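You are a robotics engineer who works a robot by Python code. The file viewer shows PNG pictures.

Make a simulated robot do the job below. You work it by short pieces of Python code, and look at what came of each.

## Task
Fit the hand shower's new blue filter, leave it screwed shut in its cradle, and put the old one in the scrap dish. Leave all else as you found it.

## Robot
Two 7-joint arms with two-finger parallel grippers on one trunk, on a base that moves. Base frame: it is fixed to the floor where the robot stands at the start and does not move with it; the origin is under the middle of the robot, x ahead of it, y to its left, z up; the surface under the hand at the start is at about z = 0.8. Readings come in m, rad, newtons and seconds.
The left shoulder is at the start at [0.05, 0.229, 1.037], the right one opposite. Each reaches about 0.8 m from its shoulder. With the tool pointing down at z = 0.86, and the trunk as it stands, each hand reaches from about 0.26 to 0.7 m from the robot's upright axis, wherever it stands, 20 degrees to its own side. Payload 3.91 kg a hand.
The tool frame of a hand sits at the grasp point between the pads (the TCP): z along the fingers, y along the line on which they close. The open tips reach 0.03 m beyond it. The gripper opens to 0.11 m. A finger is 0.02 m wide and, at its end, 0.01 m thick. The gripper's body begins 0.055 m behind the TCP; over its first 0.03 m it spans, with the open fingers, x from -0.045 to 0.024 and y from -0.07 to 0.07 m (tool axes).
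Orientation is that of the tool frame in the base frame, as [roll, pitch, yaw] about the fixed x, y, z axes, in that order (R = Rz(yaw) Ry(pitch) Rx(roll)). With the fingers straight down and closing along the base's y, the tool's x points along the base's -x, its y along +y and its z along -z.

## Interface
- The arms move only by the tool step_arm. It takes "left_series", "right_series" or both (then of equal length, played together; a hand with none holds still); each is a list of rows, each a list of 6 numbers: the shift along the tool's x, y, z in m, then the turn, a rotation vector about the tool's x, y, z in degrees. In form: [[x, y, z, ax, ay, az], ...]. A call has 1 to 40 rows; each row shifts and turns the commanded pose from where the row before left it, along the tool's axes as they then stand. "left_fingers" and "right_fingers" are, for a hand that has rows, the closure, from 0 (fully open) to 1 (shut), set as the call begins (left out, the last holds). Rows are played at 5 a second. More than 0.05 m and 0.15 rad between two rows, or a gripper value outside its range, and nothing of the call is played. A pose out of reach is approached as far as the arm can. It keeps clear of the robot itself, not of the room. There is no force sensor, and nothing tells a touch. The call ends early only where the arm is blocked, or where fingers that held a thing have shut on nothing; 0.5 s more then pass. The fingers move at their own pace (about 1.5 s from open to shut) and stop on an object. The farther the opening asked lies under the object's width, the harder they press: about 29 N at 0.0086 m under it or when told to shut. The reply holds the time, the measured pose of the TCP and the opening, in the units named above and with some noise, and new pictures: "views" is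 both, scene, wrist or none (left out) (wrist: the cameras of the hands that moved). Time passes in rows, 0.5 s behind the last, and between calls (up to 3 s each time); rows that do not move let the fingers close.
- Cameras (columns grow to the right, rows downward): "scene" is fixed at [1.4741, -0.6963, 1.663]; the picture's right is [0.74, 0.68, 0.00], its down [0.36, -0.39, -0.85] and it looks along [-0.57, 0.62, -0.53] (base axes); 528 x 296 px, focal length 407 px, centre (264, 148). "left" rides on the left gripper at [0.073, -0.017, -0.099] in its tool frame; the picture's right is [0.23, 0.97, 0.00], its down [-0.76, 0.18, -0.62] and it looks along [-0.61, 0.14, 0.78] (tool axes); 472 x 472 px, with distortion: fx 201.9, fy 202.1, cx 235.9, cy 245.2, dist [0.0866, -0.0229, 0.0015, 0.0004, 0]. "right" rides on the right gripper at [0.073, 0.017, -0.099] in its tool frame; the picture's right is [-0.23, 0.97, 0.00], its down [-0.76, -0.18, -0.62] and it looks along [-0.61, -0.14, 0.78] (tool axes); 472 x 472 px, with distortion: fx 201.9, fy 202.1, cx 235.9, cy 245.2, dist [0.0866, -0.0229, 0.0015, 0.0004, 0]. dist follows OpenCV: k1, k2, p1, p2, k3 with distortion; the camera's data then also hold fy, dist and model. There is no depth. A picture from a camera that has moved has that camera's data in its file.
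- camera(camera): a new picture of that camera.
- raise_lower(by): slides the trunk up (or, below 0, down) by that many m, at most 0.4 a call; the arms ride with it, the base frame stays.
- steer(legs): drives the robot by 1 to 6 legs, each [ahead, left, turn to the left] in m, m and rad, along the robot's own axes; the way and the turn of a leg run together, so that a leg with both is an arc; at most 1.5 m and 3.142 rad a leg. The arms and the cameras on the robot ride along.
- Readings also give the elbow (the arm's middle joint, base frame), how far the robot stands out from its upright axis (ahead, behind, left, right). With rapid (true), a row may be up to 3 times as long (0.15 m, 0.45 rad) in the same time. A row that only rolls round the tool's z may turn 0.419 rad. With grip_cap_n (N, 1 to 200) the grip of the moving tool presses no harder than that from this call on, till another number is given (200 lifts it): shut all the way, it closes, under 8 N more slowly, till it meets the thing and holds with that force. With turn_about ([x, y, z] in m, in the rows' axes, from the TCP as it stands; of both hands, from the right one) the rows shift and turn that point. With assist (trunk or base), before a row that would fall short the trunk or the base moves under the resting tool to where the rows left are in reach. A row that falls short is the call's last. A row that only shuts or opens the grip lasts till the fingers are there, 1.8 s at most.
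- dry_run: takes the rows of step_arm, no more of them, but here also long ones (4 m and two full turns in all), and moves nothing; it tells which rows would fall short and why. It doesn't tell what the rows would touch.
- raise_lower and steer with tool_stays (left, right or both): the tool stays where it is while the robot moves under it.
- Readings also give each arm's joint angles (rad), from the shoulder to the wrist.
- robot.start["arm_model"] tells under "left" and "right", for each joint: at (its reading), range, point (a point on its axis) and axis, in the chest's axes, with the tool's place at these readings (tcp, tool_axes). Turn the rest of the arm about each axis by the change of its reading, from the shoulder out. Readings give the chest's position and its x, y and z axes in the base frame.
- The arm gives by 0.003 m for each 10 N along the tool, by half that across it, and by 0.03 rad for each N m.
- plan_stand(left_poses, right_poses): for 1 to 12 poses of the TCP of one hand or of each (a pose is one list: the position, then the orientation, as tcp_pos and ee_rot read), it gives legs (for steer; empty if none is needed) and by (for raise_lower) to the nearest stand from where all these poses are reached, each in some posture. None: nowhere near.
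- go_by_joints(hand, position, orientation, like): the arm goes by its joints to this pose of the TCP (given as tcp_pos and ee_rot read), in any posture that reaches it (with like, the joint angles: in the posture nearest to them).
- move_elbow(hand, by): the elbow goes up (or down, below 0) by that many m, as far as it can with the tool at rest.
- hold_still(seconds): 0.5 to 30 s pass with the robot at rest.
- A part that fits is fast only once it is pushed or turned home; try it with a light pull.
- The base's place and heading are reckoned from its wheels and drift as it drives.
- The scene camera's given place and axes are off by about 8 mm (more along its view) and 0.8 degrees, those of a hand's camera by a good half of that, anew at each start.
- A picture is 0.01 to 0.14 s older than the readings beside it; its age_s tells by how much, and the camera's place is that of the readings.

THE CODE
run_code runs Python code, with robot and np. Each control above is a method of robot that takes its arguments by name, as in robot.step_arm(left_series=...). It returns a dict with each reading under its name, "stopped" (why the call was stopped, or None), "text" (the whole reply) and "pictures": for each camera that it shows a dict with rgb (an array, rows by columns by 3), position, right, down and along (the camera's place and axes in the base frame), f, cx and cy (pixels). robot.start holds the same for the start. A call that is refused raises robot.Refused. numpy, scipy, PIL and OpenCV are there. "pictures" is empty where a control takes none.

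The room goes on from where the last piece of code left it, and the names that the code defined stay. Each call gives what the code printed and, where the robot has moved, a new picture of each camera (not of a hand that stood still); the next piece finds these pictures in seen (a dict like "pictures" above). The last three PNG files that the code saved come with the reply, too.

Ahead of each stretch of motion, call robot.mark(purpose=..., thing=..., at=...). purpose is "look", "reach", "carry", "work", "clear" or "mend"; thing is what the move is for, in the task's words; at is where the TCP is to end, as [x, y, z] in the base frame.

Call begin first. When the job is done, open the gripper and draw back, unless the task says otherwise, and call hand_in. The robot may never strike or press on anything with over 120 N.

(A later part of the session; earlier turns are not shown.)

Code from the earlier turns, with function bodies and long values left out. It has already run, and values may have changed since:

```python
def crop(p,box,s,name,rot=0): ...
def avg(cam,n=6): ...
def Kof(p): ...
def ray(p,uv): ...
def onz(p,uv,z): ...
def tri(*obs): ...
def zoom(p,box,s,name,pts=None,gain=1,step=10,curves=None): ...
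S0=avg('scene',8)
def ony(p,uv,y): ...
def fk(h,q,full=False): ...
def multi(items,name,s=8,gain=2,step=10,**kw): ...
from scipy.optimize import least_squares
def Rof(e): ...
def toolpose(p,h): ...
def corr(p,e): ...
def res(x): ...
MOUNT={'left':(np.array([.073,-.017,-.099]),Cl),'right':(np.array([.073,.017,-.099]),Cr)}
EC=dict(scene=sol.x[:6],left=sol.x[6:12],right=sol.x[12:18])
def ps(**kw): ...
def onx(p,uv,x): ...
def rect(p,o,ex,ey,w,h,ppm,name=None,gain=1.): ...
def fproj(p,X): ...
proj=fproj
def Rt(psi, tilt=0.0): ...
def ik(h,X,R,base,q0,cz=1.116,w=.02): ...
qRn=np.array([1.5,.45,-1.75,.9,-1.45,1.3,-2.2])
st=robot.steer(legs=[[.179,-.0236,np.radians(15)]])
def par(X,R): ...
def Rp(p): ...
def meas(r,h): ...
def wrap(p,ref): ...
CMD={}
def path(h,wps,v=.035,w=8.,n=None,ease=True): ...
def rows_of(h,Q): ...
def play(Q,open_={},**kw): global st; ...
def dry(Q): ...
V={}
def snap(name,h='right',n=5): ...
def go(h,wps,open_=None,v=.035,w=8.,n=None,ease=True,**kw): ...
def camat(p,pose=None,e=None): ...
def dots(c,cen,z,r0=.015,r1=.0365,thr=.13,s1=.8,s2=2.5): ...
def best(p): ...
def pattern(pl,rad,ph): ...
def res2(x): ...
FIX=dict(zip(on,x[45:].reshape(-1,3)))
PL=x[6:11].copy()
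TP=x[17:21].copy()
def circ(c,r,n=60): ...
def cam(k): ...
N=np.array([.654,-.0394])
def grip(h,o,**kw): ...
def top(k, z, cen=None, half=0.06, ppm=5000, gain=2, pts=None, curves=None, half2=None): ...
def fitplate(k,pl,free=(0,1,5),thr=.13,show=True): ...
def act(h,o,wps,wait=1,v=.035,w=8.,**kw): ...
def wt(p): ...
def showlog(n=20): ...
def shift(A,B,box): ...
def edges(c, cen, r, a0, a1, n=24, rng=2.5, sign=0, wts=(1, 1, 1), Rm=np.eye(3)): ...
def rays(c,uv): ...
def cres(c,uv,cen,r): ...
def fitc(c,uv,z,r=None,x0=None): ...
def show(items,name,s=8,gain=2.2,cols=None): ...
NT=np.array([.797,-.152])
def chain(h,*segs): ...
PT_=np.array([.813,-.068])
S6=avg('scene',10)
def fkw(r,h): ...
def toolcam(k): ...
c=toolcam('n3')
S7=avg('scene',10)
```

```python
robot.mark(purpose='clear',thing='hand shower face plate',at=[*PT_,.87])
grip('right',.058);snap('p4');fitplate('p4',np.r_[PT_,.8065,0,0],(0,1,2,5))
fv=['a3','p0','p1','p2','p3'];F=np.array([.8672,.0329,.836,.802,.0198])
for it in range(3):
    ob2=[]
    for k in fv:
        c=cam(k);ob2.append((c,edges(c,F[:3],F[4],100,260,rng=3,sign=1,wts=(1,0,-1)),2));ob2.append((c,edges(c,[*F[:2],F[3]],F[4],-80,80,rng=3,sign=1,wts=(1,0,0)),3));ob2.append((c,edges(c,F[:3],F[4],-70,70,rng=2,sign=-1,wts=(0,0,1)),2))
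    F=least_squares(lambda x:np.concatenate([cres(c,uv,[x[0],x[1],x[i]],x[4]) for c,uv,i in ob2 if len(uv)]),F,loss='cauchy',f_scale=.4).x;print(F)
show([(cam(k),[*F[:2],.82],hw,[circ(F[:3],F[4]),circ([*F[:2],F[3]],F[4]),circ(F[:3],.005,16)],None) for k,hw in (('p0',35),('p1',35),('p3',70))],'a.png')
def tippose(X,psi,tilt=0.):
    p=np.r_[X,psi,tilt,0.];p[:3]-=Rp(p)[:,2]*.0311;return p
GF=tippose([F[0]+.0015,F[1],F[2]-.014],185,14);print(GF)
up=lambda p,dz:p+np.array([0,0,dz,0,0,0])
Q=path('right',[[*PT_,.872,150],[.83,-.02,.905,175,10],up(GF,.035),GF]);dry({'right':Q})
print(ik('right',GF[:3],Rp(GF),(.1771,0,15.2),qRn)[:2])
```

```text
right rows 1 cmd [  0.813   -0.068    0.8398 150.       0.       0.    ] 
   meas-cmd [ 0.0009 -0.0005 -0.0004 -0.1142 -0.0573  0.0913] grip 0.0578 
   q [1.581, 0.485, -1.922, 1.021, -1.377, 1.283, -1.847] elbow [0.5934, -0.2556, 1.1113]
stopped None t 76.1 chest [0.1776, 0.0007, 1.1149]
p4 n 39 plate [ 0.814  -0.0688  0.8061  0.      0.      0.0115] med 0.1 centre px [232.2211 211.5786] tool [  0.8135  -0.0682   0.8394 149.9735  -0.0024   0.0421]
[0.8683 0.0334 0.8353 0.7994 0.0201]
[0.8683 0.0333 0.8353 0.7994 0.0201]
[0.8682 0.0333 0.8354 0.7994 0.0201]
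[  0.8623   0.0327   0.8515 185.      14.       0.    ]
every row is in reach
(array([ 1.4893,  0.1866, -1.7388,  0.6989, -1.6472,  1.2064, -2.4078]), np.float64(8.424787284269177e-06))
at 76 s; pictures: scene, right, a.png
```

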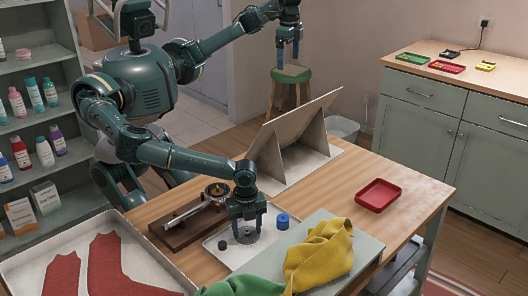

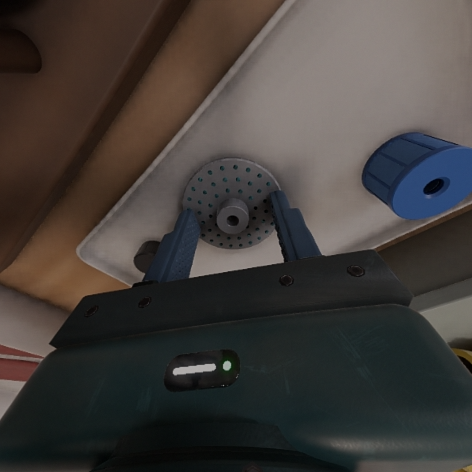

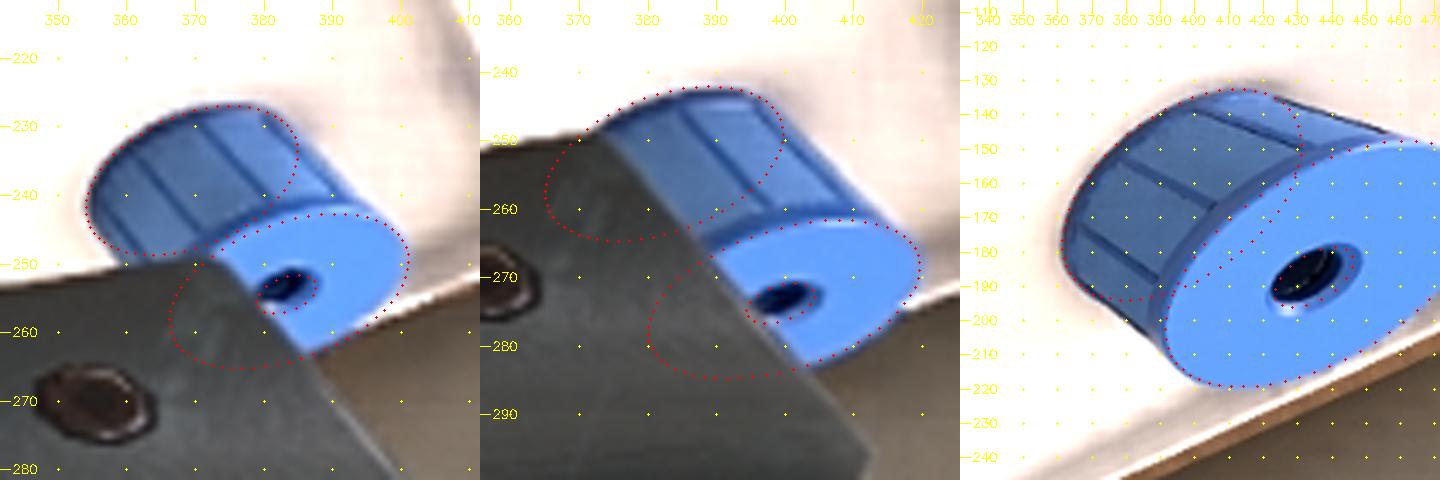

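```python
robot.mark(purpose='reach',thing='new blue filter',at=list(map(float,GF[:3])))
go('right',[[*PT_,.868,150],[.832,-.022,.895,172,9],up(GF,.028)],v=.025,w=7)
snap('f0');showlog(1)
def fitcyl(ks,F,free=(0,1,2,3,4),far=(1,(1,0,-1)),bot=(1,(1,0,0)),near=(-1,(0,0,1)),sp=(110,250),bs=75):
    F=np.array(F,float);free=list(free)
    for it in range(3):
        ob2=[]
        for k in ks:
            c=cam(k) if isinstance(k,str) else k
            if far: ob2.append((c,edges(c,F[:3],F[4],*sp,rng=3,sign=far[0],wts=far[1]),2))
            if bot: ob2.append((c,edges(c,[*F[:2],F[3]],F[4],-bs,bs,rng=3,sign=bot[0],wts=bot[1]),3))
            if near: ob2.append((c,edges(c,F[:3],F[4],-70,70,rng=2,sign=near[0],wts=near[1]),2))
        def f(y):
            x=F.copy();x[free]=y;return np.concatenate([cres(c,uv,[x[0],x[1],x[i]],x[4]) for c,uv,i in ob2 if len(uv)])
        F[free]=least_squares(f,F[free],loss='cauchy',f_scale=.4).x
    return F
F1=fitcyl(['f0','p3'],F);print(F1);F2=fitcyl(['f0'],F1,(0,1,3,4));print(F2,best(V['f0']))
show([(cam('f0'),[*F[:2],.82],45,[circ(F2[:3],F2[4]),circ([*F2[:2],F2[3]],F2[4]),circ(F2[:3],.006,16)],None)],'a.png',s=14,gain=1.6)
```

```text
right rows 10 cmd [  0.8623   0.0327   0.8795 185.      14.       0.    ] 
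   meas-cmd [-0.0007  0.0019  0.0004 -0.0959 -0.1917 -0.2058] grip 0.0578 
   q [1.606, 0.197, -1.909, 0.752, -1.466, 1.189, -2.393] elbow [0.5955, -0.1679, 1.1168]
stopped None t 78.6 chest [0.1774, 0.0016, 1.1135]
r [  0.8623   0.0327   0.8795 185.    ] m [-0.0007  0.0019  0.0004 -0.0959] fk [-0.0007  0.0016 -0.0006 -0.032 ] tilt [  1.39 -13.77]
[0.8682 0.0333 0.8356 0.7993 0.0201]
[0.8683 0.0332 0.8356 0.8001 0.0202] [  0.8616   0.0342   0.88   184.9448  13.839   -0.1984]
at 79 s; pictures: scene, right, a.png
```

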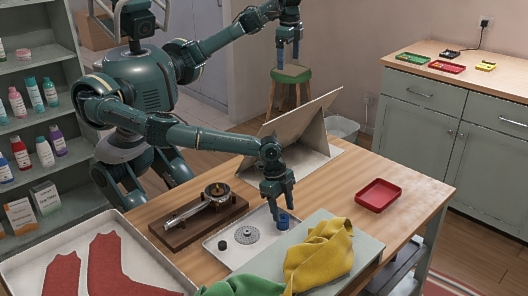

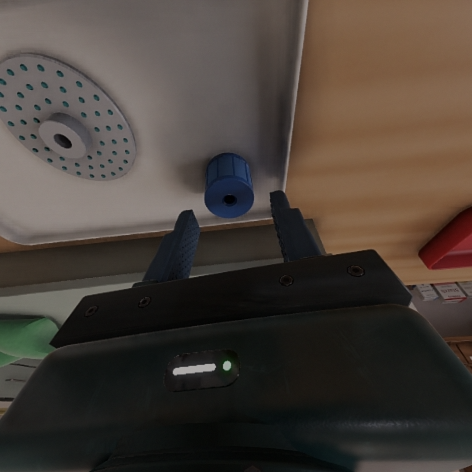

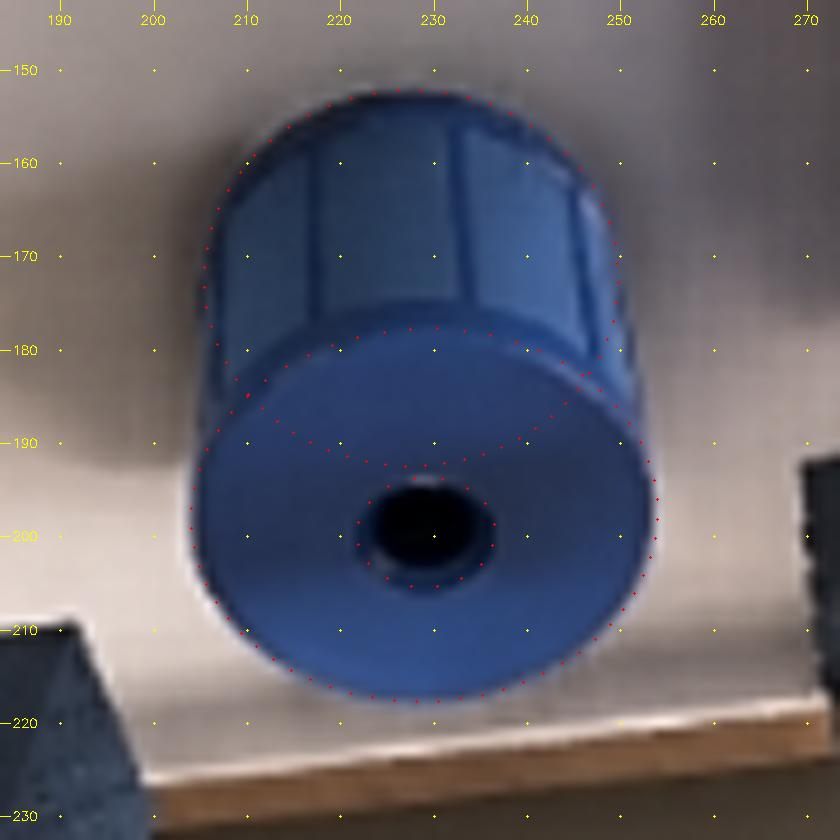

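```python
GF=GF+np.array([.0007,-.0012,0,0,0,0])
go('right',[GF],v=.011);snap('f1');F3=fitcyl(['f1'],F2,(0,1));print(F3,best(V['f1']))
grip('right',0.);snap('f2');F4=fitcyl(['f2'],F3,(0,1),sp=(125,235),bs=60);print(F4,best(V['f2']))
show([(cam('f1'),[*F[:2],.825],45,[circ(F3[:3],F3[4]),circ([*F3[:2],F3[3]],F3[4]),circ(F3[:3],.006,16)],None),(cam('f2'),[*F[:2],.825],45,[circ(F4[:3],F4[4]),circ([*F4[:2],F4[3]],F4[4]),circ(F4[:3],.006,16)],None)],'a.png',s=12,gain=1.8)
def both(QL,QR,dl=0,dr=0):
    QL=np.vstack([np.tile(CMD['left'],(dl,1)),QL]);QR=np.vstack([np.tile(CMD['right'],(dr,1)),QR]);n=max(len(QL),len(QR))
    pad=lambda Q:np.vstack([Q,np.tile(Q[-1],(n-len(Q),1))]);return {'left':pad(QL),'right':pad(QR)}
WAIT=np.array([.735,-.26,.965,170,14,0])
QR=path('right',[up(GF,.035),[.82,-.07,.94,180,14],WAIT],v=.04)
print(CMD['left'],meas(st,'left'))
QL=path('left',[[.585,.16,1.17,190],[.61,.02,1.085,184],[.645,-.03,1.01,180]],v=.04)
QQ=both(QL,QR,dl=2);print(len(QL),len(QR));dry(QQ)
for a,b in zip(QQ['left'],QQ['right']): print(a[:3],b[:3])
```

```text
right rows 5 cmd [  0.863    0.0315   0.8515 185.      14.       0.    ] 
   meas-cmd [-0.001  -0.0004 -0.001  -0.2678 -0.3063 -0.2058] grip 0.0578 
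   q [1.553, 0.185, -1.915, 0.714, -1.478, 1.147, -2.403] elbow [0.5945, -0.162, 1.0993]
stopped None t 79.8 chest [0.1775, 0.0016, 1.1135]
[0.8677 0.0321 0.8356 0.8001 0.0202] [  0.8625   0.0313   0.8508 184.753   13.7652  -0.2164]
right rows 1 cmd [  0.863    0.0315   0.8515 185.      14.       0.    ] 
   meas-cmd [-0.001  -0.0004 -0.0009 -0.2678 -0.1917 -0.2058] grip 0.0385 
   q [1.553, 0.185, -1.915, 0.716, -1.478, 1.147, -2.403] elbow [0.5945, -0.162, 1.0993]
stopped None t 80.9 chest [0.1774, 0.0016, 1.1135]
[0.8677 0.0317 0.8356 0.8001 0.0202] [  0.8624   0.0315   0.8508 184.7898  13.801   -0.2194]
[  0.6141   0.3409   1.2088 195.2742   0.       0.    ] [   0.6141    0.3408    1.2091 -164.6681   -0.0573    0.034 ]
14 12
every row is in reach
[0.6141 0.3409 1.2088] [0.863  0.0315 0.864 ]
[0.6141 0.3409 1.2088] [0.8629 0.0313 0.8888]
[0.6105 0.3289 1.2081] [0.8528 0.0074 0.9138]
[0.6039 0.3047 1.2057] [ 0.8394 -0.0246  0.9274]
[0.5958 0.2683 1.1998] [ 0.8253 -0.0577  0.9371]
[0.5899 0.2319 1.1915] [ 0.8108 -0.0912  0.9447]
[0.5862 0.1957 1.1814] [ 0.796  -0.1248  0.9514]
[0.585  0.1598 1.1699] [ 0.7811 -0.1585  0.9571]
[0.5869 0.1248 1.156 ] [ 0.7659 -0.1923  0.9614]
[0.5916 0.0916 1.1386] [ 0.7505 -0.2261  0.9641]
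[0.5982 0.0603 1.1185] [ 0.7402 -0.2487  0.9649]
[0.6062 0.0313 1.0957] [ 0.735 -0.26   0.965]
[0.6161 0.0061 1.0695] [ 0.735 -0.26   0.965]
[ 0.6297 -0.014   1.0406] [ 0.735 -0.26   0.965]
[ 0.6398 -0.0251  1.0203] [ 0.735 -0.26   0.965]
[ 0.645 -0.03   1.01 ] [ 0.735 -0.26   0.965]
at 81 s; pictures: scene, right, a.png
```

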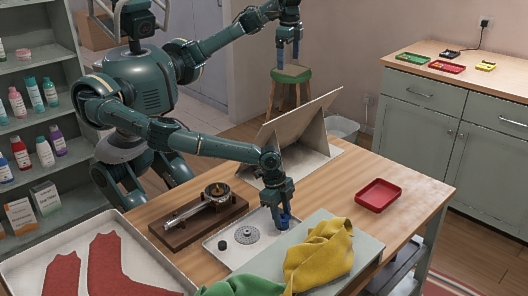

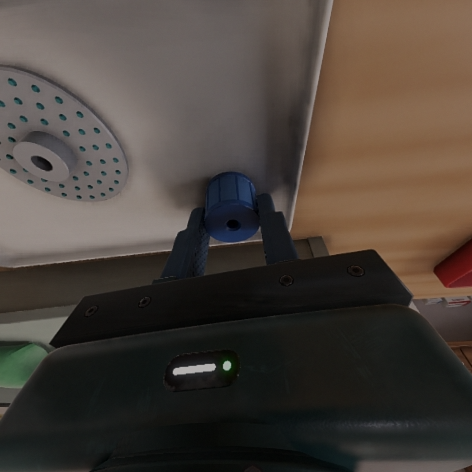

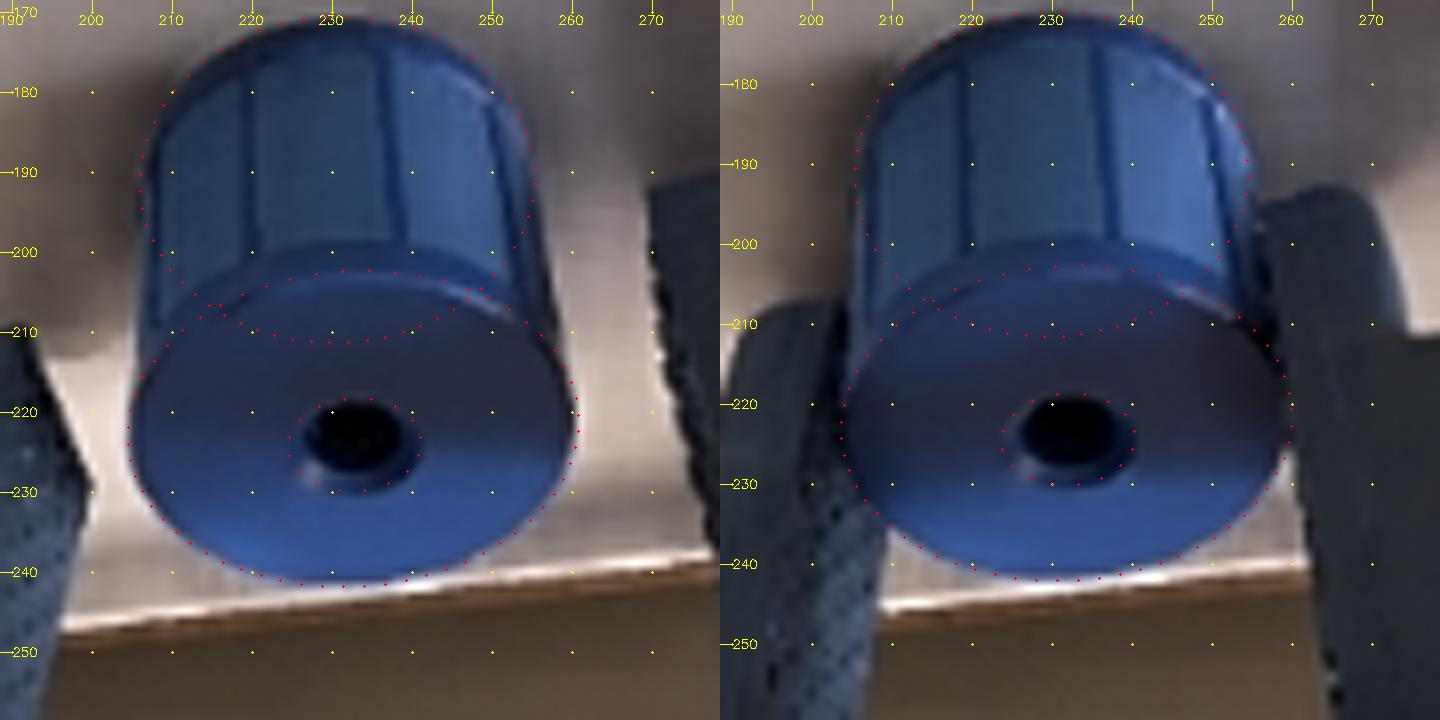

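```python
TF=best(V['f2']);FIN=dict(top=Rp(TF).T@(F4[:3]-TF[:3]),bot=Rp(TF).T@(np.r_[F4[:2],F4[3]]-TF[:3]));print(FIN)
robot.mark(purpose='reach',thing='old filter',at=[*N,.881])
play(QQ,{'left':.07})
snap('o0','left');snap('f3')
zoom(V['o0'],(80,40,400,300),4,'a.png',step=20,gain=1.2)
multi([(V['f2'],(180,150,290,270)),(V['f3'],(180,150,290,270))],'b.png',s=6,gain=1.8)
```

```text
{'top': array([-0.0016, -0.0003,  0.0161]), 'bot': array([ 0.0069, -0.0005,  0.0505])}
left rows 16 cmd [  0.645  -0.03    1.01  180.      0.      0.   ] 
   meas-cmd [ 0.0006 -0.0001 -0.0005 -0.034  -0.0573 -0.0913] grip 0.07 
   q [1.929, -0.29, -1.805, 0.995, -1.098, 1.492, -2.187] elbow [0.4563, 0.2064, 1.2137]
right rows 16 cmd [  0.735  -0.26    0.965 170.     14.      0.   ] 
   meas-cmd [ 0.0001  0.0002 -0.0007 -0.118   0.1521  0.034 ] grip 0.0385 
   q [2.026, 1.237, -2.021, 1.817, -1.642, 1.386, -2.133] elbow [0.4654, -0.4528, 1.1617]
stopped None t 84.7 chest [0.1781, 0.0016, 1.1161]
at 85 s; pictures: scene, right, left, a.png, b.png
```

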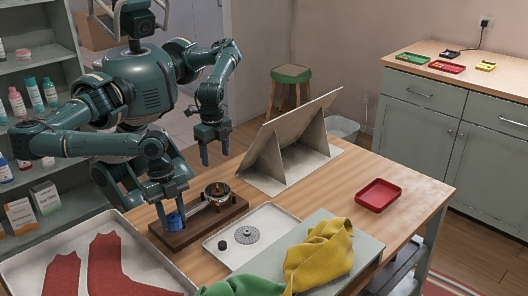

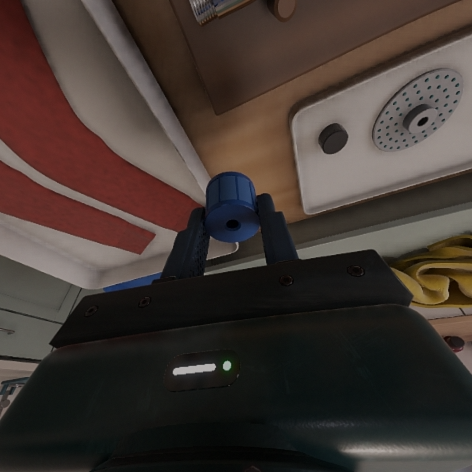

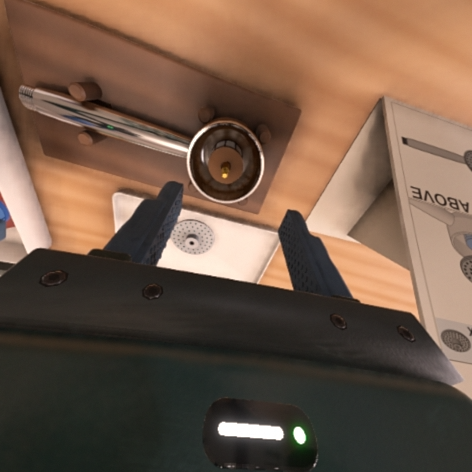

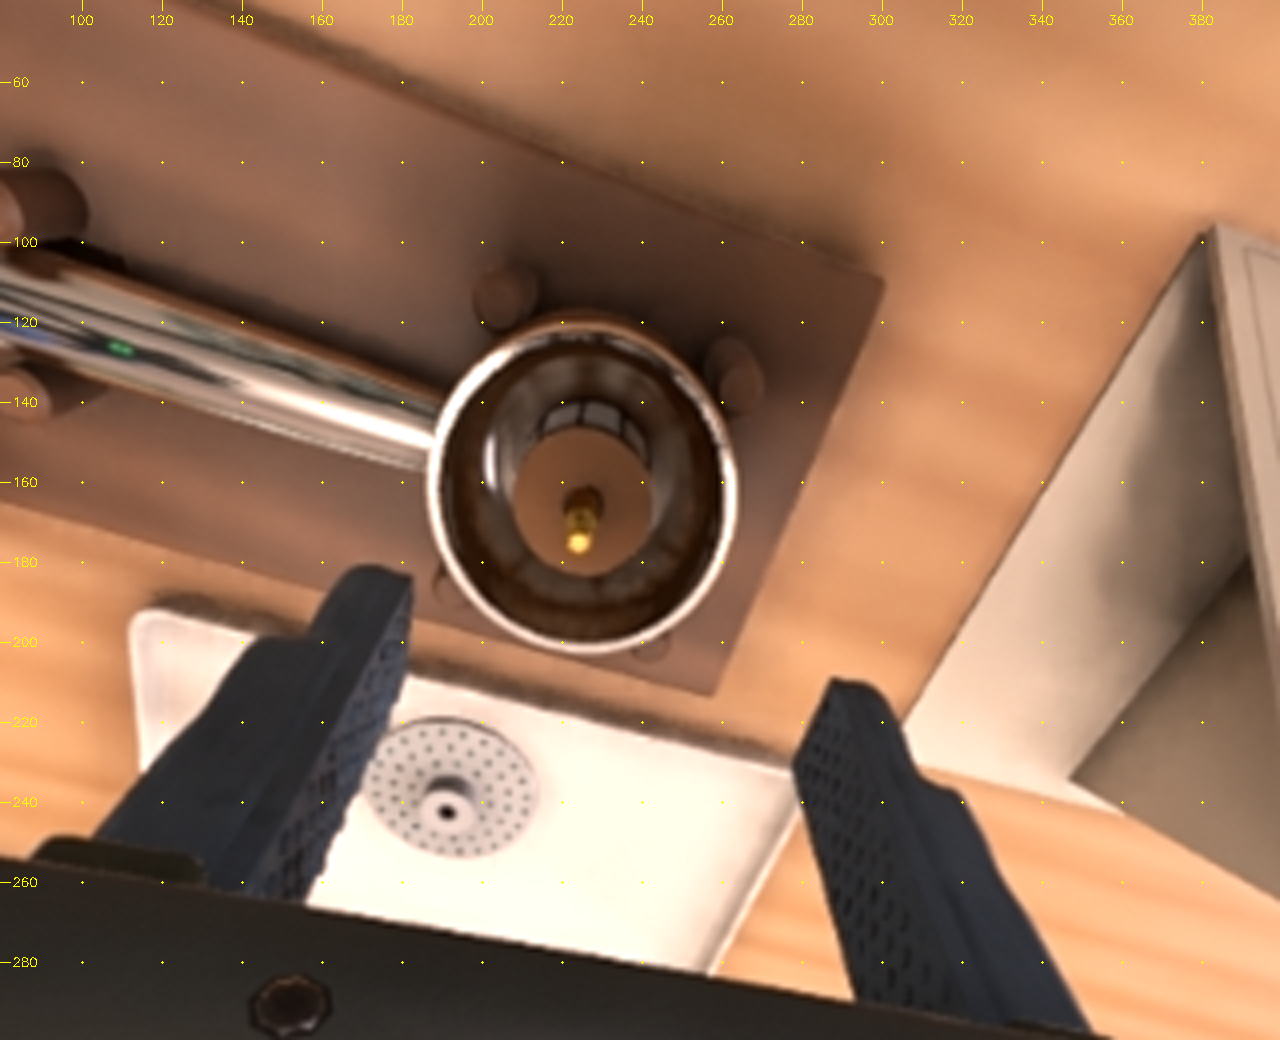

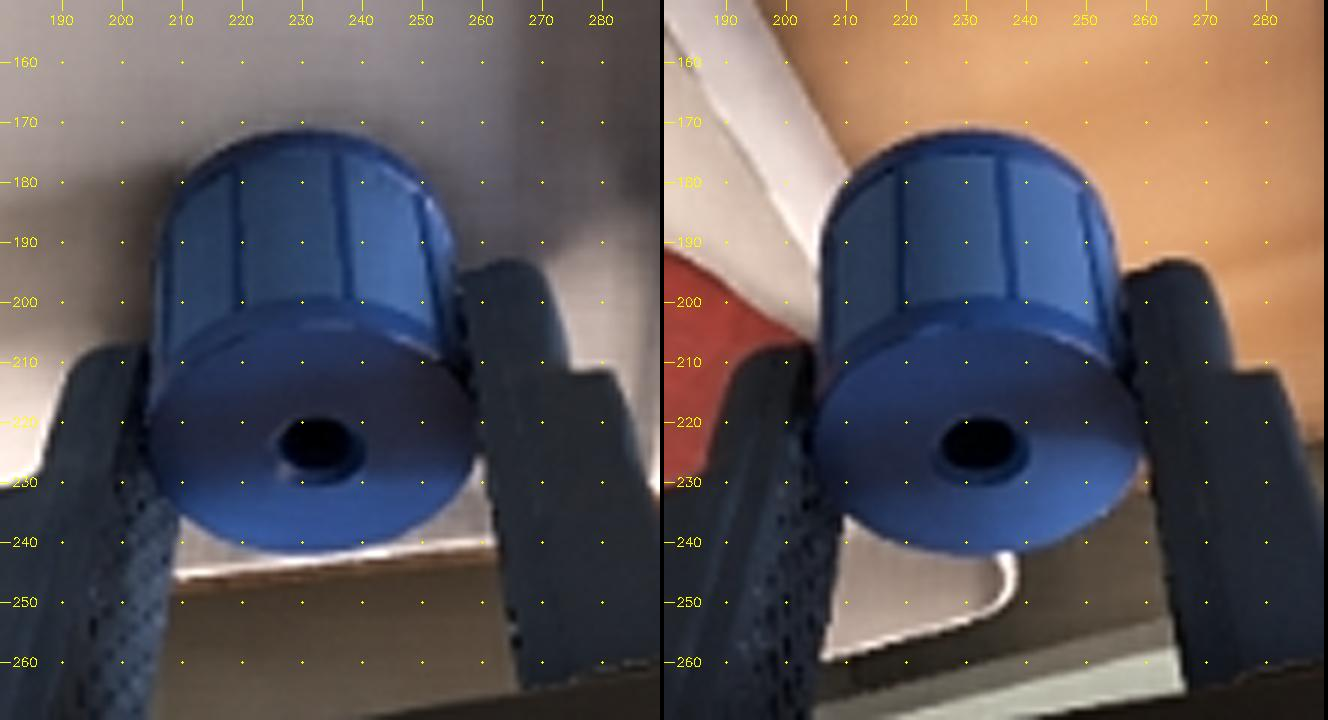

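```python
go('left',[[*N,.925,180]],v=.025,open_=.0495);snap('o1','left');showlog(1)
zoom(V['o1'],(100,50,380,290),4.5,'a.png',step=20,gain=1.3,pts=proj(cam('o1'),np.array(list(FIX.values()))))
multi([(V['o1'],(175,170,215,225)),(V['o1'],(255,190,295,245)),(V['o0'],(160,170,200,225)),(V['o0'],(268,195,308,250))],'b.png',s=9,gain=1.8)
zoom(V['o0'],(0,60,320,260),4.5,'c.png',step=20,gain=1.3,pts=proj(cam('o0'),np.array(list(FIX.values()))))
```

```text
left rows 6 cmd [  0.654   -0.0394   0.925  180.       0.       0.    ] 
   meas-cmd [ 0.     -0.0007  0.0003 -0.034  -0.0573 -0.0913] grip 0.0499 
   q [1.77, -0.346, -1.895, 0.944, -1.183, 1.377, -2.189] elbow [0.4688, 0.1913, 1.1648]
stopped None t 86.2 chest [0.1781, 0.0016, 1.1161]
l [  0.654   -0.0394   0.925  180.    ] m [ 0.     -0.0007  0.0003 -0.034 ] fk [ 0.0002 -0.0004  0.0001 -0.094 ] tilt [0.12 0.06]
at 86 s; pictures: scene, left, a.png, b.png, c.png
```

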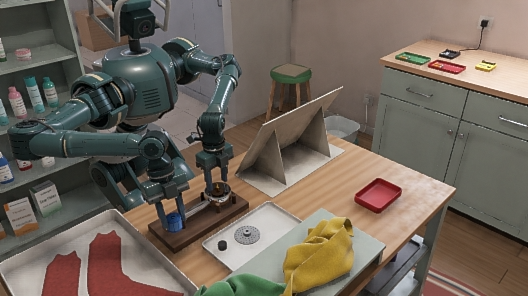

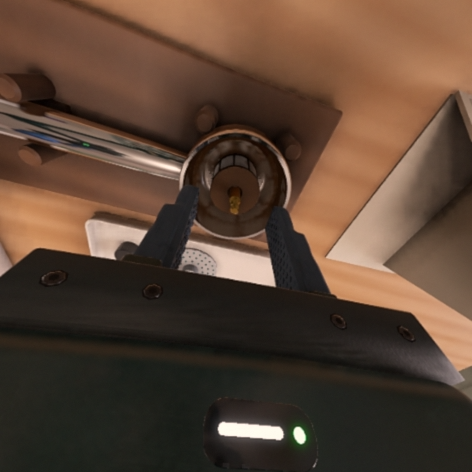

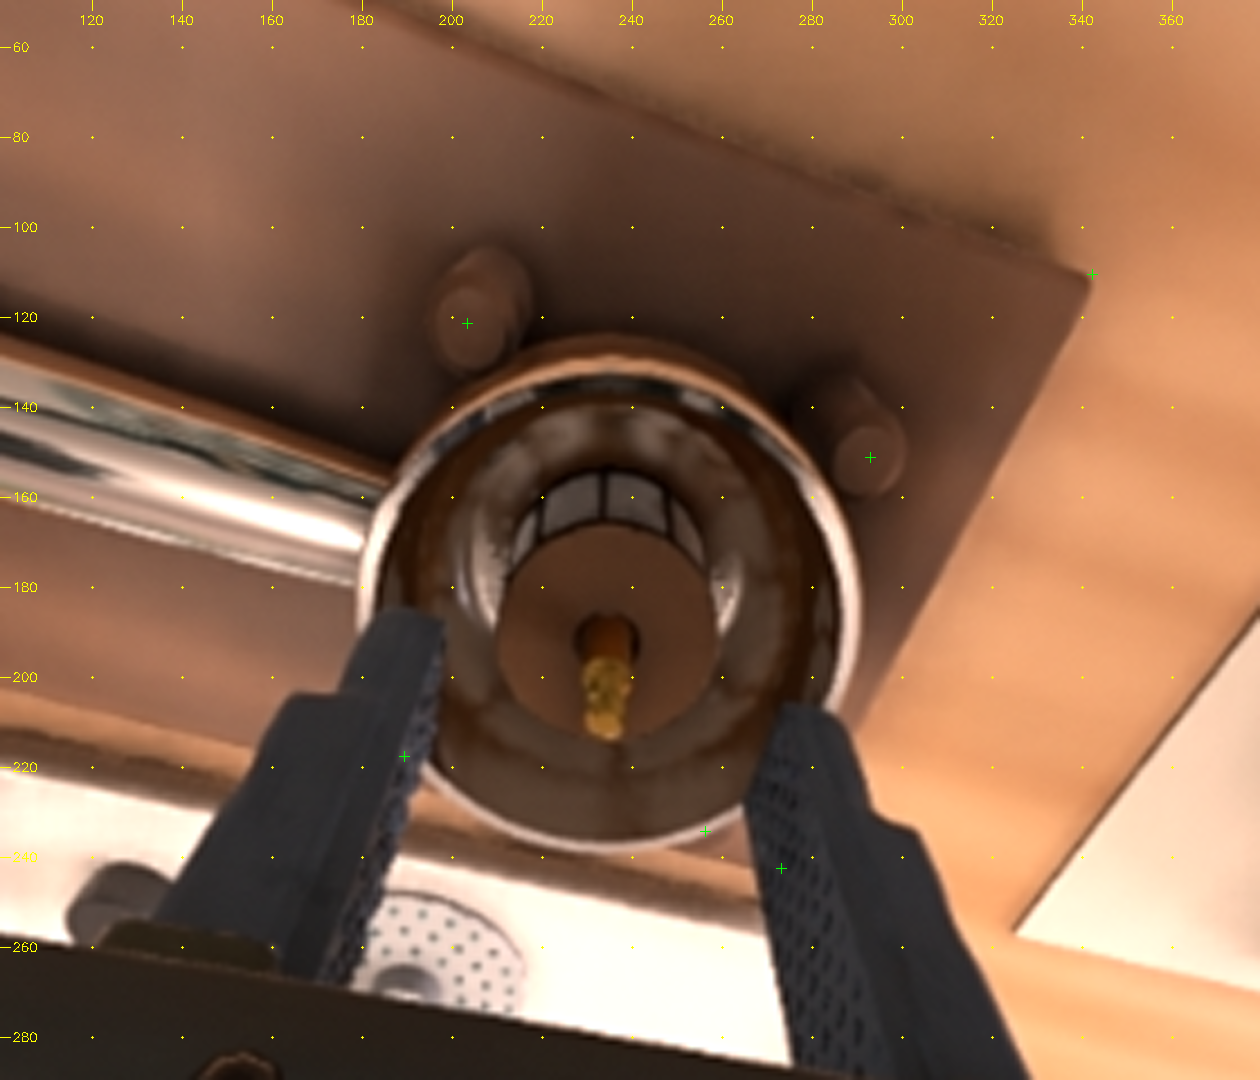

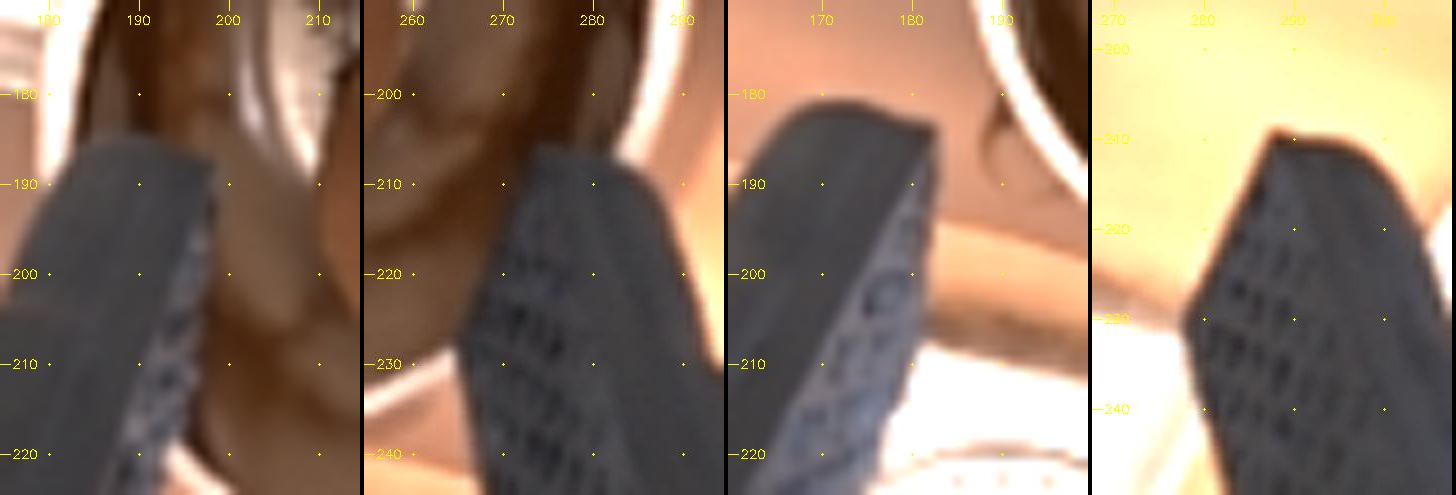

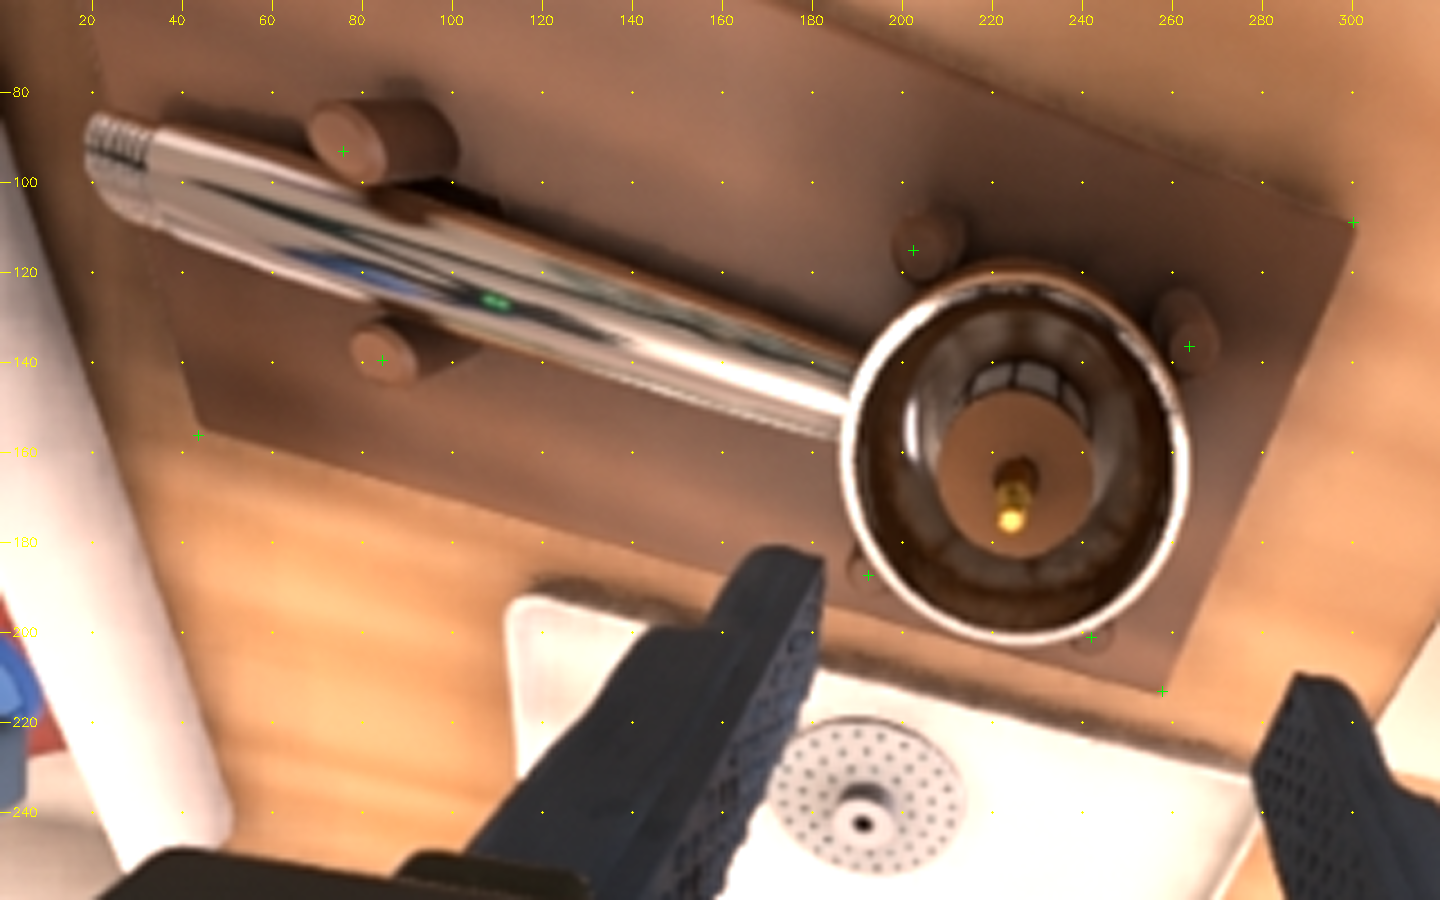

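```python
lo={'o0':dict(cnl=(301.3,109.5),cfl=(258,213.3),cfr=(43.5,154),p5=(84.7,138.3),p6=(75.3,91.7),p3=(242,200.7)),'o1':dict(cnl=(342.7,112),p1=(203.5,122.3),p2=(292.7,152))}
ltip=[((1,-1),.11,(150,175.3)),((-1,-1),.11,(150.6,202.8)),((1,1),.11,(314.4,214.6)),((-1,1),.11,(302,236.2)),((1,-1),.07,(183,183.5)),((1,1),.07,(287.5,208.5)),((-1,1),.07,(277.3,230.5)),((1,-1),.0499,(198.5,187.5)),((1,1),.0499,(273.5,205.3)),((-1,1),.0499,(264.7,227.7))]
def res3(x):
    e=x[:6];r=[]
    for k,d in zip(lo,x[6:].reshape(2,6)):
        c=camat(V[k],best(V[k])+d,e)
        for n,uv in lo[k].items(): r+=list((proj(c,FIX[n])[0]-uv)/.6)
        if k=='o0': r+=list((proj(c,[.814,-.0688,.8186])[0]-(191.2,242.4))/.6)
        r+=list(d/np.array([.0005,.0005,.0005,.05,.05,.05]))
    c=camat(V['o0'],np.zeros(6),e);R=Rp(np.zeros(6))
    for (sx,sy),g,uv in ltip: r+=list((proj(c,R@np.array([sx*(.01+TP[0]),sy*(g/2+TP[1]),.03+TP[2]]))[0]-uv)/.5)
    return np.array(r)
s3=least_squares(res3,np.r_[EC['left'],np.zeros(12)],x_scale='jac');print(s3.cost,EC['left'],s3.x.reshape(3,6));EC['left']=s3.x[:6].copy()
for k,d in zip(lo,s3.x[6:].reshape(2,6)): V[k]['pose']=best(V[k])+d
O=fitcyl(['o0','o1'],[*N,.864,.83,.02],(0,1,2),far=(-1,(1,0,-1)),bot=None,near=(-1,(1,0,0)),sp=(70,290));print(O,V['o1']['pose'])
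O1=fitcyl(['o1'],O,(0,1),far=(-1,(1,0,-1)),bot=None,near=(-1,(1,0,0)),sp=(70,290));print(O1)
RIM=fitcyl(['o0','o1'],[*N,.873,.83,.04],(0,1,2,4),far=(1,(1,1,1)),bot=None,near=None,sp=(45,315));print(RIM)
print('stud top',tri((cam('o0'),(224.1,175)),(cam('o1'),(233.5,211))))
show([(cam(k),[*N,.868],hw,[circ(O[:3],.02),circ(RIM[:3],RIM[4]),circ([*O[:2],.897],.003,10)],None) for k,hw in (('o0',45),('o1',60))],'a.png',s=12,gain=1.6)
```

```text
5.137419405458151 [ 0.0001  0.0028  0.008  -0.0013  0.0096 -0.0114] [[ 0.0002  0.0014  0.0074 -0.0082  0.0104 -0.0174]
 [ 0.0001  0.     -0.0002  0.0164  0.0012  0.0026]
 [-0.0002  0.0001 -0.     -0.0007 -0.003  -0.0006]]
[ 0.6555 -0.0391  0.8635  0.83    0.02  ] [  0.6541  -0.0399   0.9255 179.8914  -0.0633  -0.1233]
[ 0.6553 -0.0392  0.8635  0.83    0.02  ]
[ 0.654  -0.0396  0.8727  0.83    0.0399]
stud top (array([ 0.6542, -0.0397,  0.8962]), [0.0005, 0.0005])
at 86 s; pictures: a.png
```

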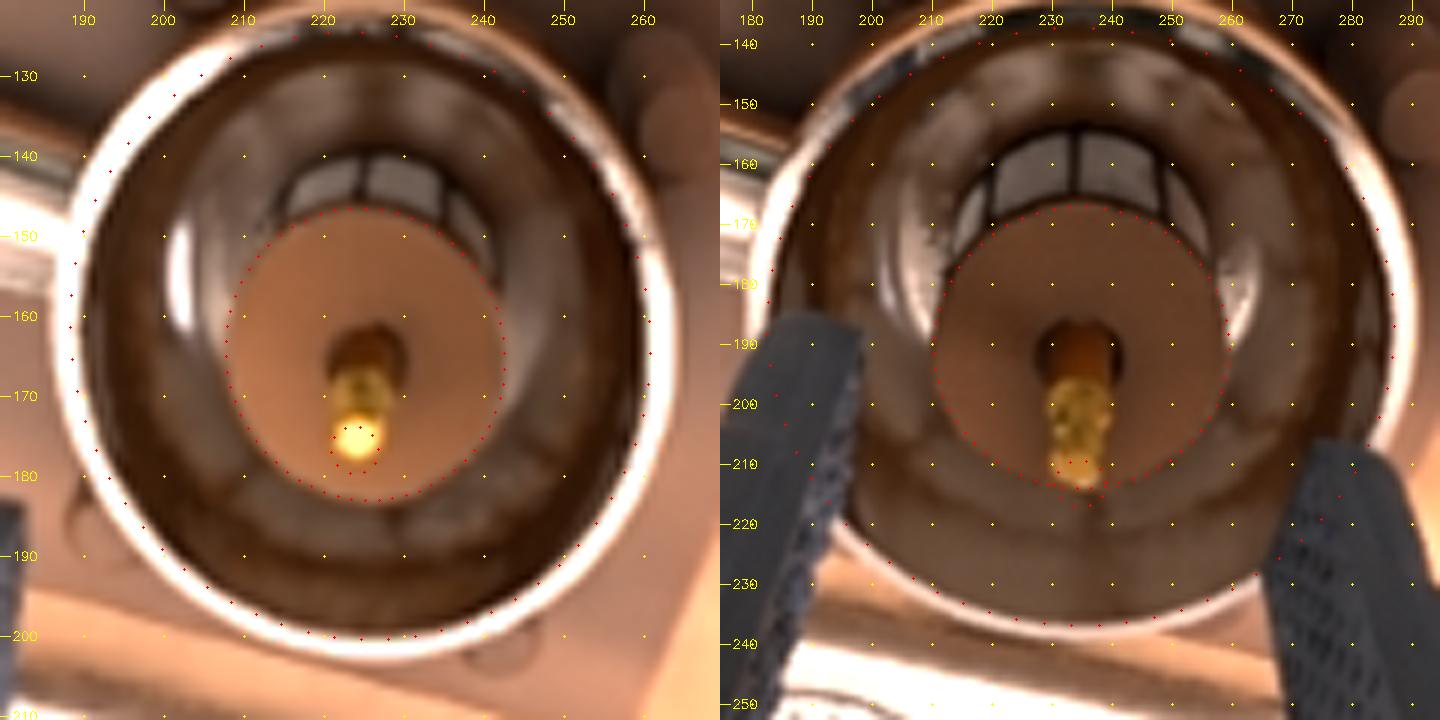

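```python
NL=np.array([.6545,-.0391])
robot.mark(purpose='reach',thing='old filter',at=[*NL,.884])
dry({'left':path('left',[[*NL,.884,180],[*NL,.975,180]],v=.01)})
go('left',[[*NL,.884,180]],v=.01,open_=.0463);snap('o2','left');showlog(1)
grip('left',0.);snap('o3','left')
assert .035<st['left_grip_width']<.042
robot.mark(purpose='carry',thing='old filter',at=[.524,.322,1.17])
go('left',[[*NL,.904,180]],v=.007);snap('o4','left');showlog(2)
multi([(V[k],(165,130,305,270)) for k in ('o2','o3','o4')],'b.png',s=3.7,gain=1.5,step=20)
S8=avg('scene',8);multi([(S7,(160,160,250,235)),(S8,(160,160,250,235))],'c.png',s=8,gain=1.4)
```

```text
every row is in reach
left rows 7 cmd [  0.6545  -0.0391   0.884  180.       0.       0.    ] 
   meas-cmd [ 0.0014 -0.0005 -0.0003 -0.034  -0.0573 -0.0913] grip 0.046 
   q [1.689, -0.358, -1.943, 0.929, -1.225, 1.318, -2.189] elbow [0.4744, 0.1867, 1.1427]
stopped None t 88.1 chest [0.1781, 0.0016, 1.1161]
l [  0.6545  -0.0391   0.884  180.    ] m [ 0.0014 -0.0005 -0.0003 -0.034 ] fk [ 0.      0.0002 -0.0013 -0.1248] tilt [0.14 0.1 ]
left rows 1 cmd [  0.6545  -0.0391   0.884  180.       0.       0.    ] 
   meas-cmd [ 0.0014 -0.0006 -0.0003 -0.034  -0.0573 -0.0913] grip 0.039 
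   q [1.689, -0.36, -1.943, 0.929, -1.225, 1.318, -2.189] elbow [0.4744, 0.1867, 1.1427]
stopped None t 89.3 chest [0.1781, 0.0016, 1.1161]
left rows 5 cmd [  0.6545  -0.0391   0.904  180.       0.       0.    ] 
   meas-cmd [ 0.0003 -0.0004 -0.0002 -0.034  -0.0573 -0.0913] grip 0.039 
   q [1.726, -0.351, -1.915, 0.939, -1.21, 1.349, -2.187] elbow [0.4708, 0.1909, 1.1554]
stopped None t 90.6 chest [0.1781, 0.0016, 1.1161]
l [  0.6545  -0.0391   0.884  180.    ] m [ 0.0014 -0.0006 -0.0003 -0.034 ] fk [-0.0005 -0.0007 -0.0014 -0.233 ] tilt [0.15 0.1 ]
l [  0.6545  -0.0391   0.904  180.    ] m [ 0.0003 -0.0004 -0.0002 -0.034 ] fk [-0.0003 -0.0005 -0.0008 -0.1351] tilt [0.13 0.1 ]
at 91 s; pictures: scene, left, b.png, c.png
```

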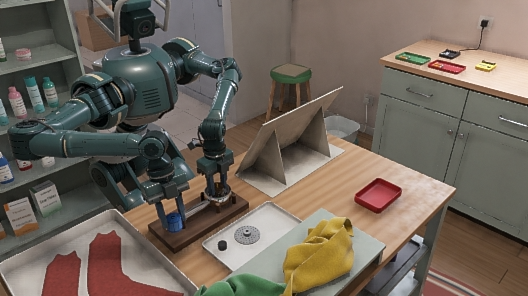

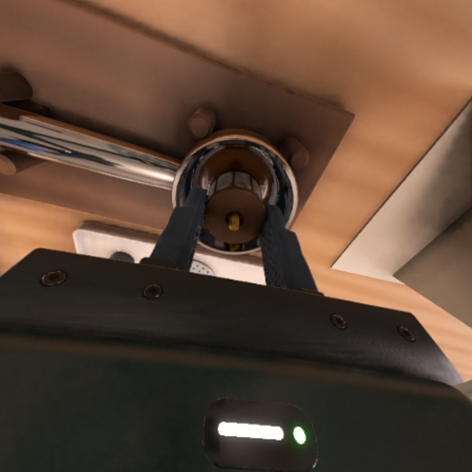

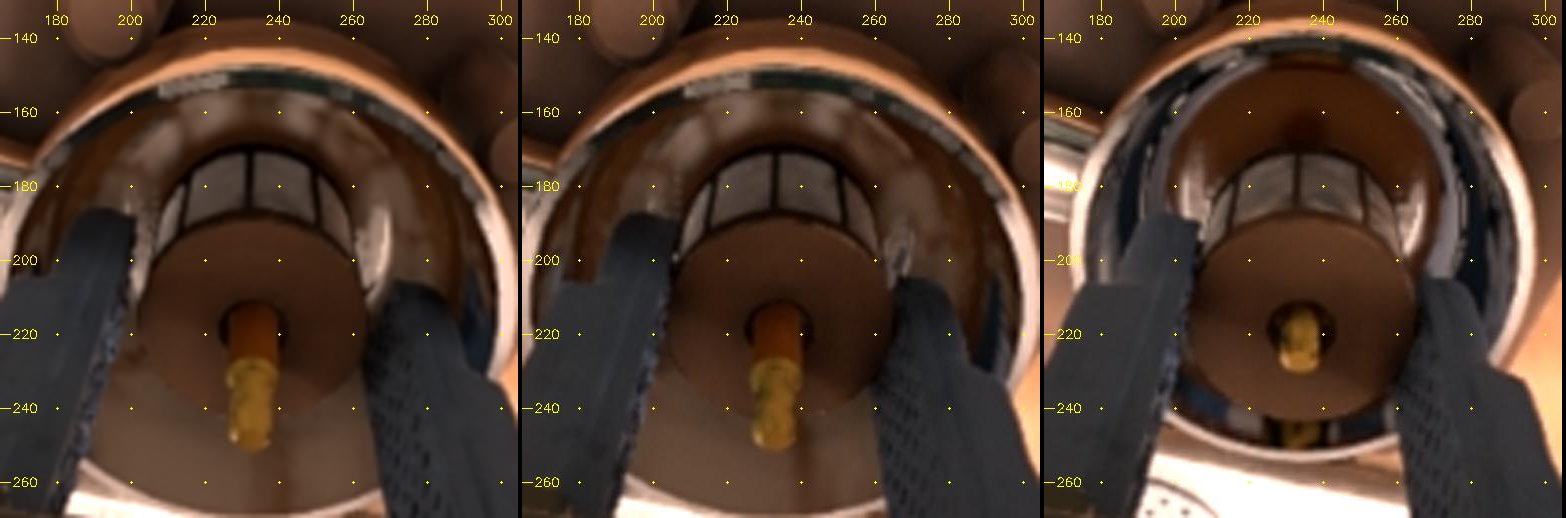

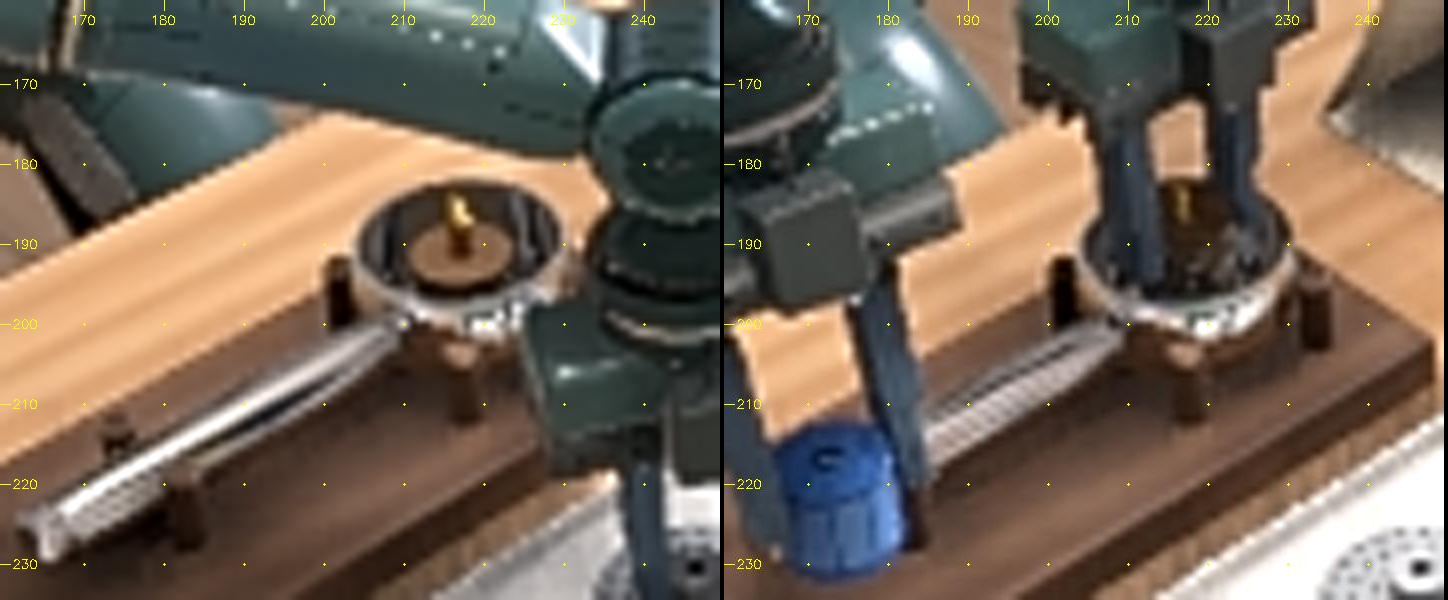

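```python
def fpose(B,psi=180.):
    p=np.r_[B,psi,TF[4],TF[5]];p[:3]-=Rp(p)@FIN['bot'];return p
STUD=np.array([.6542,-.0395])
PARK=[.52,.315,1.165,195]
QL=chain('left',([[*NL,.972,180]],dict(v=.014,ease=False)),([[.635,-.018,1.025,182],[.585,.07,1.10,186],[.545,.2,1.15,191],PARK],dict(v=.04)))
HF=fpose([*STUD,.928]);QR=path('right',[[.68,-.13,.985,177,13.9,-.1],HF],v=.03)
QQ=both(QL,QR,dr=11);print(len(QL),len(QR),HF);dry(QQ)
print(min(np.linalg.norm(a[:3]-b[:3]) for a,b in zip(QQ['left'],QQ['right'])))
robot.mark(purpose='carry',thing='old filter out, new blue filter in',at=list(map(float,HF[:3])))
play(QQ);snap('f4');snap('o5','left');showlog(2)
c=cam('f4');print(best(V['f4']))
show([(c,[*STUD,.905],60,[circ([*STUD,.8727],.04),circ([*STUD,.8965],.003,10),circ([*STUD,.83],.004,10)],proj(c,np.array(list(FIX.values()))))],'a.png',s=20,gain=2)
```

```text
19 10 [  0.6489  -0.0392   0.9787 180.      13.801   -0.2194]
every row is in reach
0.23520335881955431
left rows 21 cmd [  0.52    0.315   1.165 195.      0.      0.   ] 
   meas-cmd [ 0.0008 -0.0009 -0.0005  0.16    0.1719 -0.0913] grip 0.039 
   q [2.276, 0.78, -1.733, 1.689, -1.033, 1.845, -2.203] elbow [0.2879, 0.4769, 1.2635]
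right rows 21 cmd [  0.6489  -0.0392   0.9787 180.      13.801   -0.2194] 
   meas-cmd [-0.0003  0.     -0.0007 -0.1485 -0.4511  0.0136] grip 0.0385 
   q [2.012, 0.723, -1.93, 2.004, -1.534, 1.363, -1.628] elbow [0.555, -0.3289, 1.2139]
stopped None t 95.2 chest [0.178, 0.0005, 1.1146]
l [  0.52    0.315   1.165 195.   ] m [ 0.0008 -0.0009 -0.0005  0.16  ] fk [-0.0005 -0.0011  0.      0.0128] tilt [ 0.15 -0.12]
r [  0.6489  -0.0392   0.9787 180.    ] m [-0.0003  0.     -0.0007 -0.1485] fk [ 0.      0.0003 -0.0006 -0.3017] tilt [  0.19 -13.44]
[  0.6486  -0.0392   0.9784 179.7673  13.4611  -0.2398]
at 95 s; pictures: scene, right, left, a.png
```

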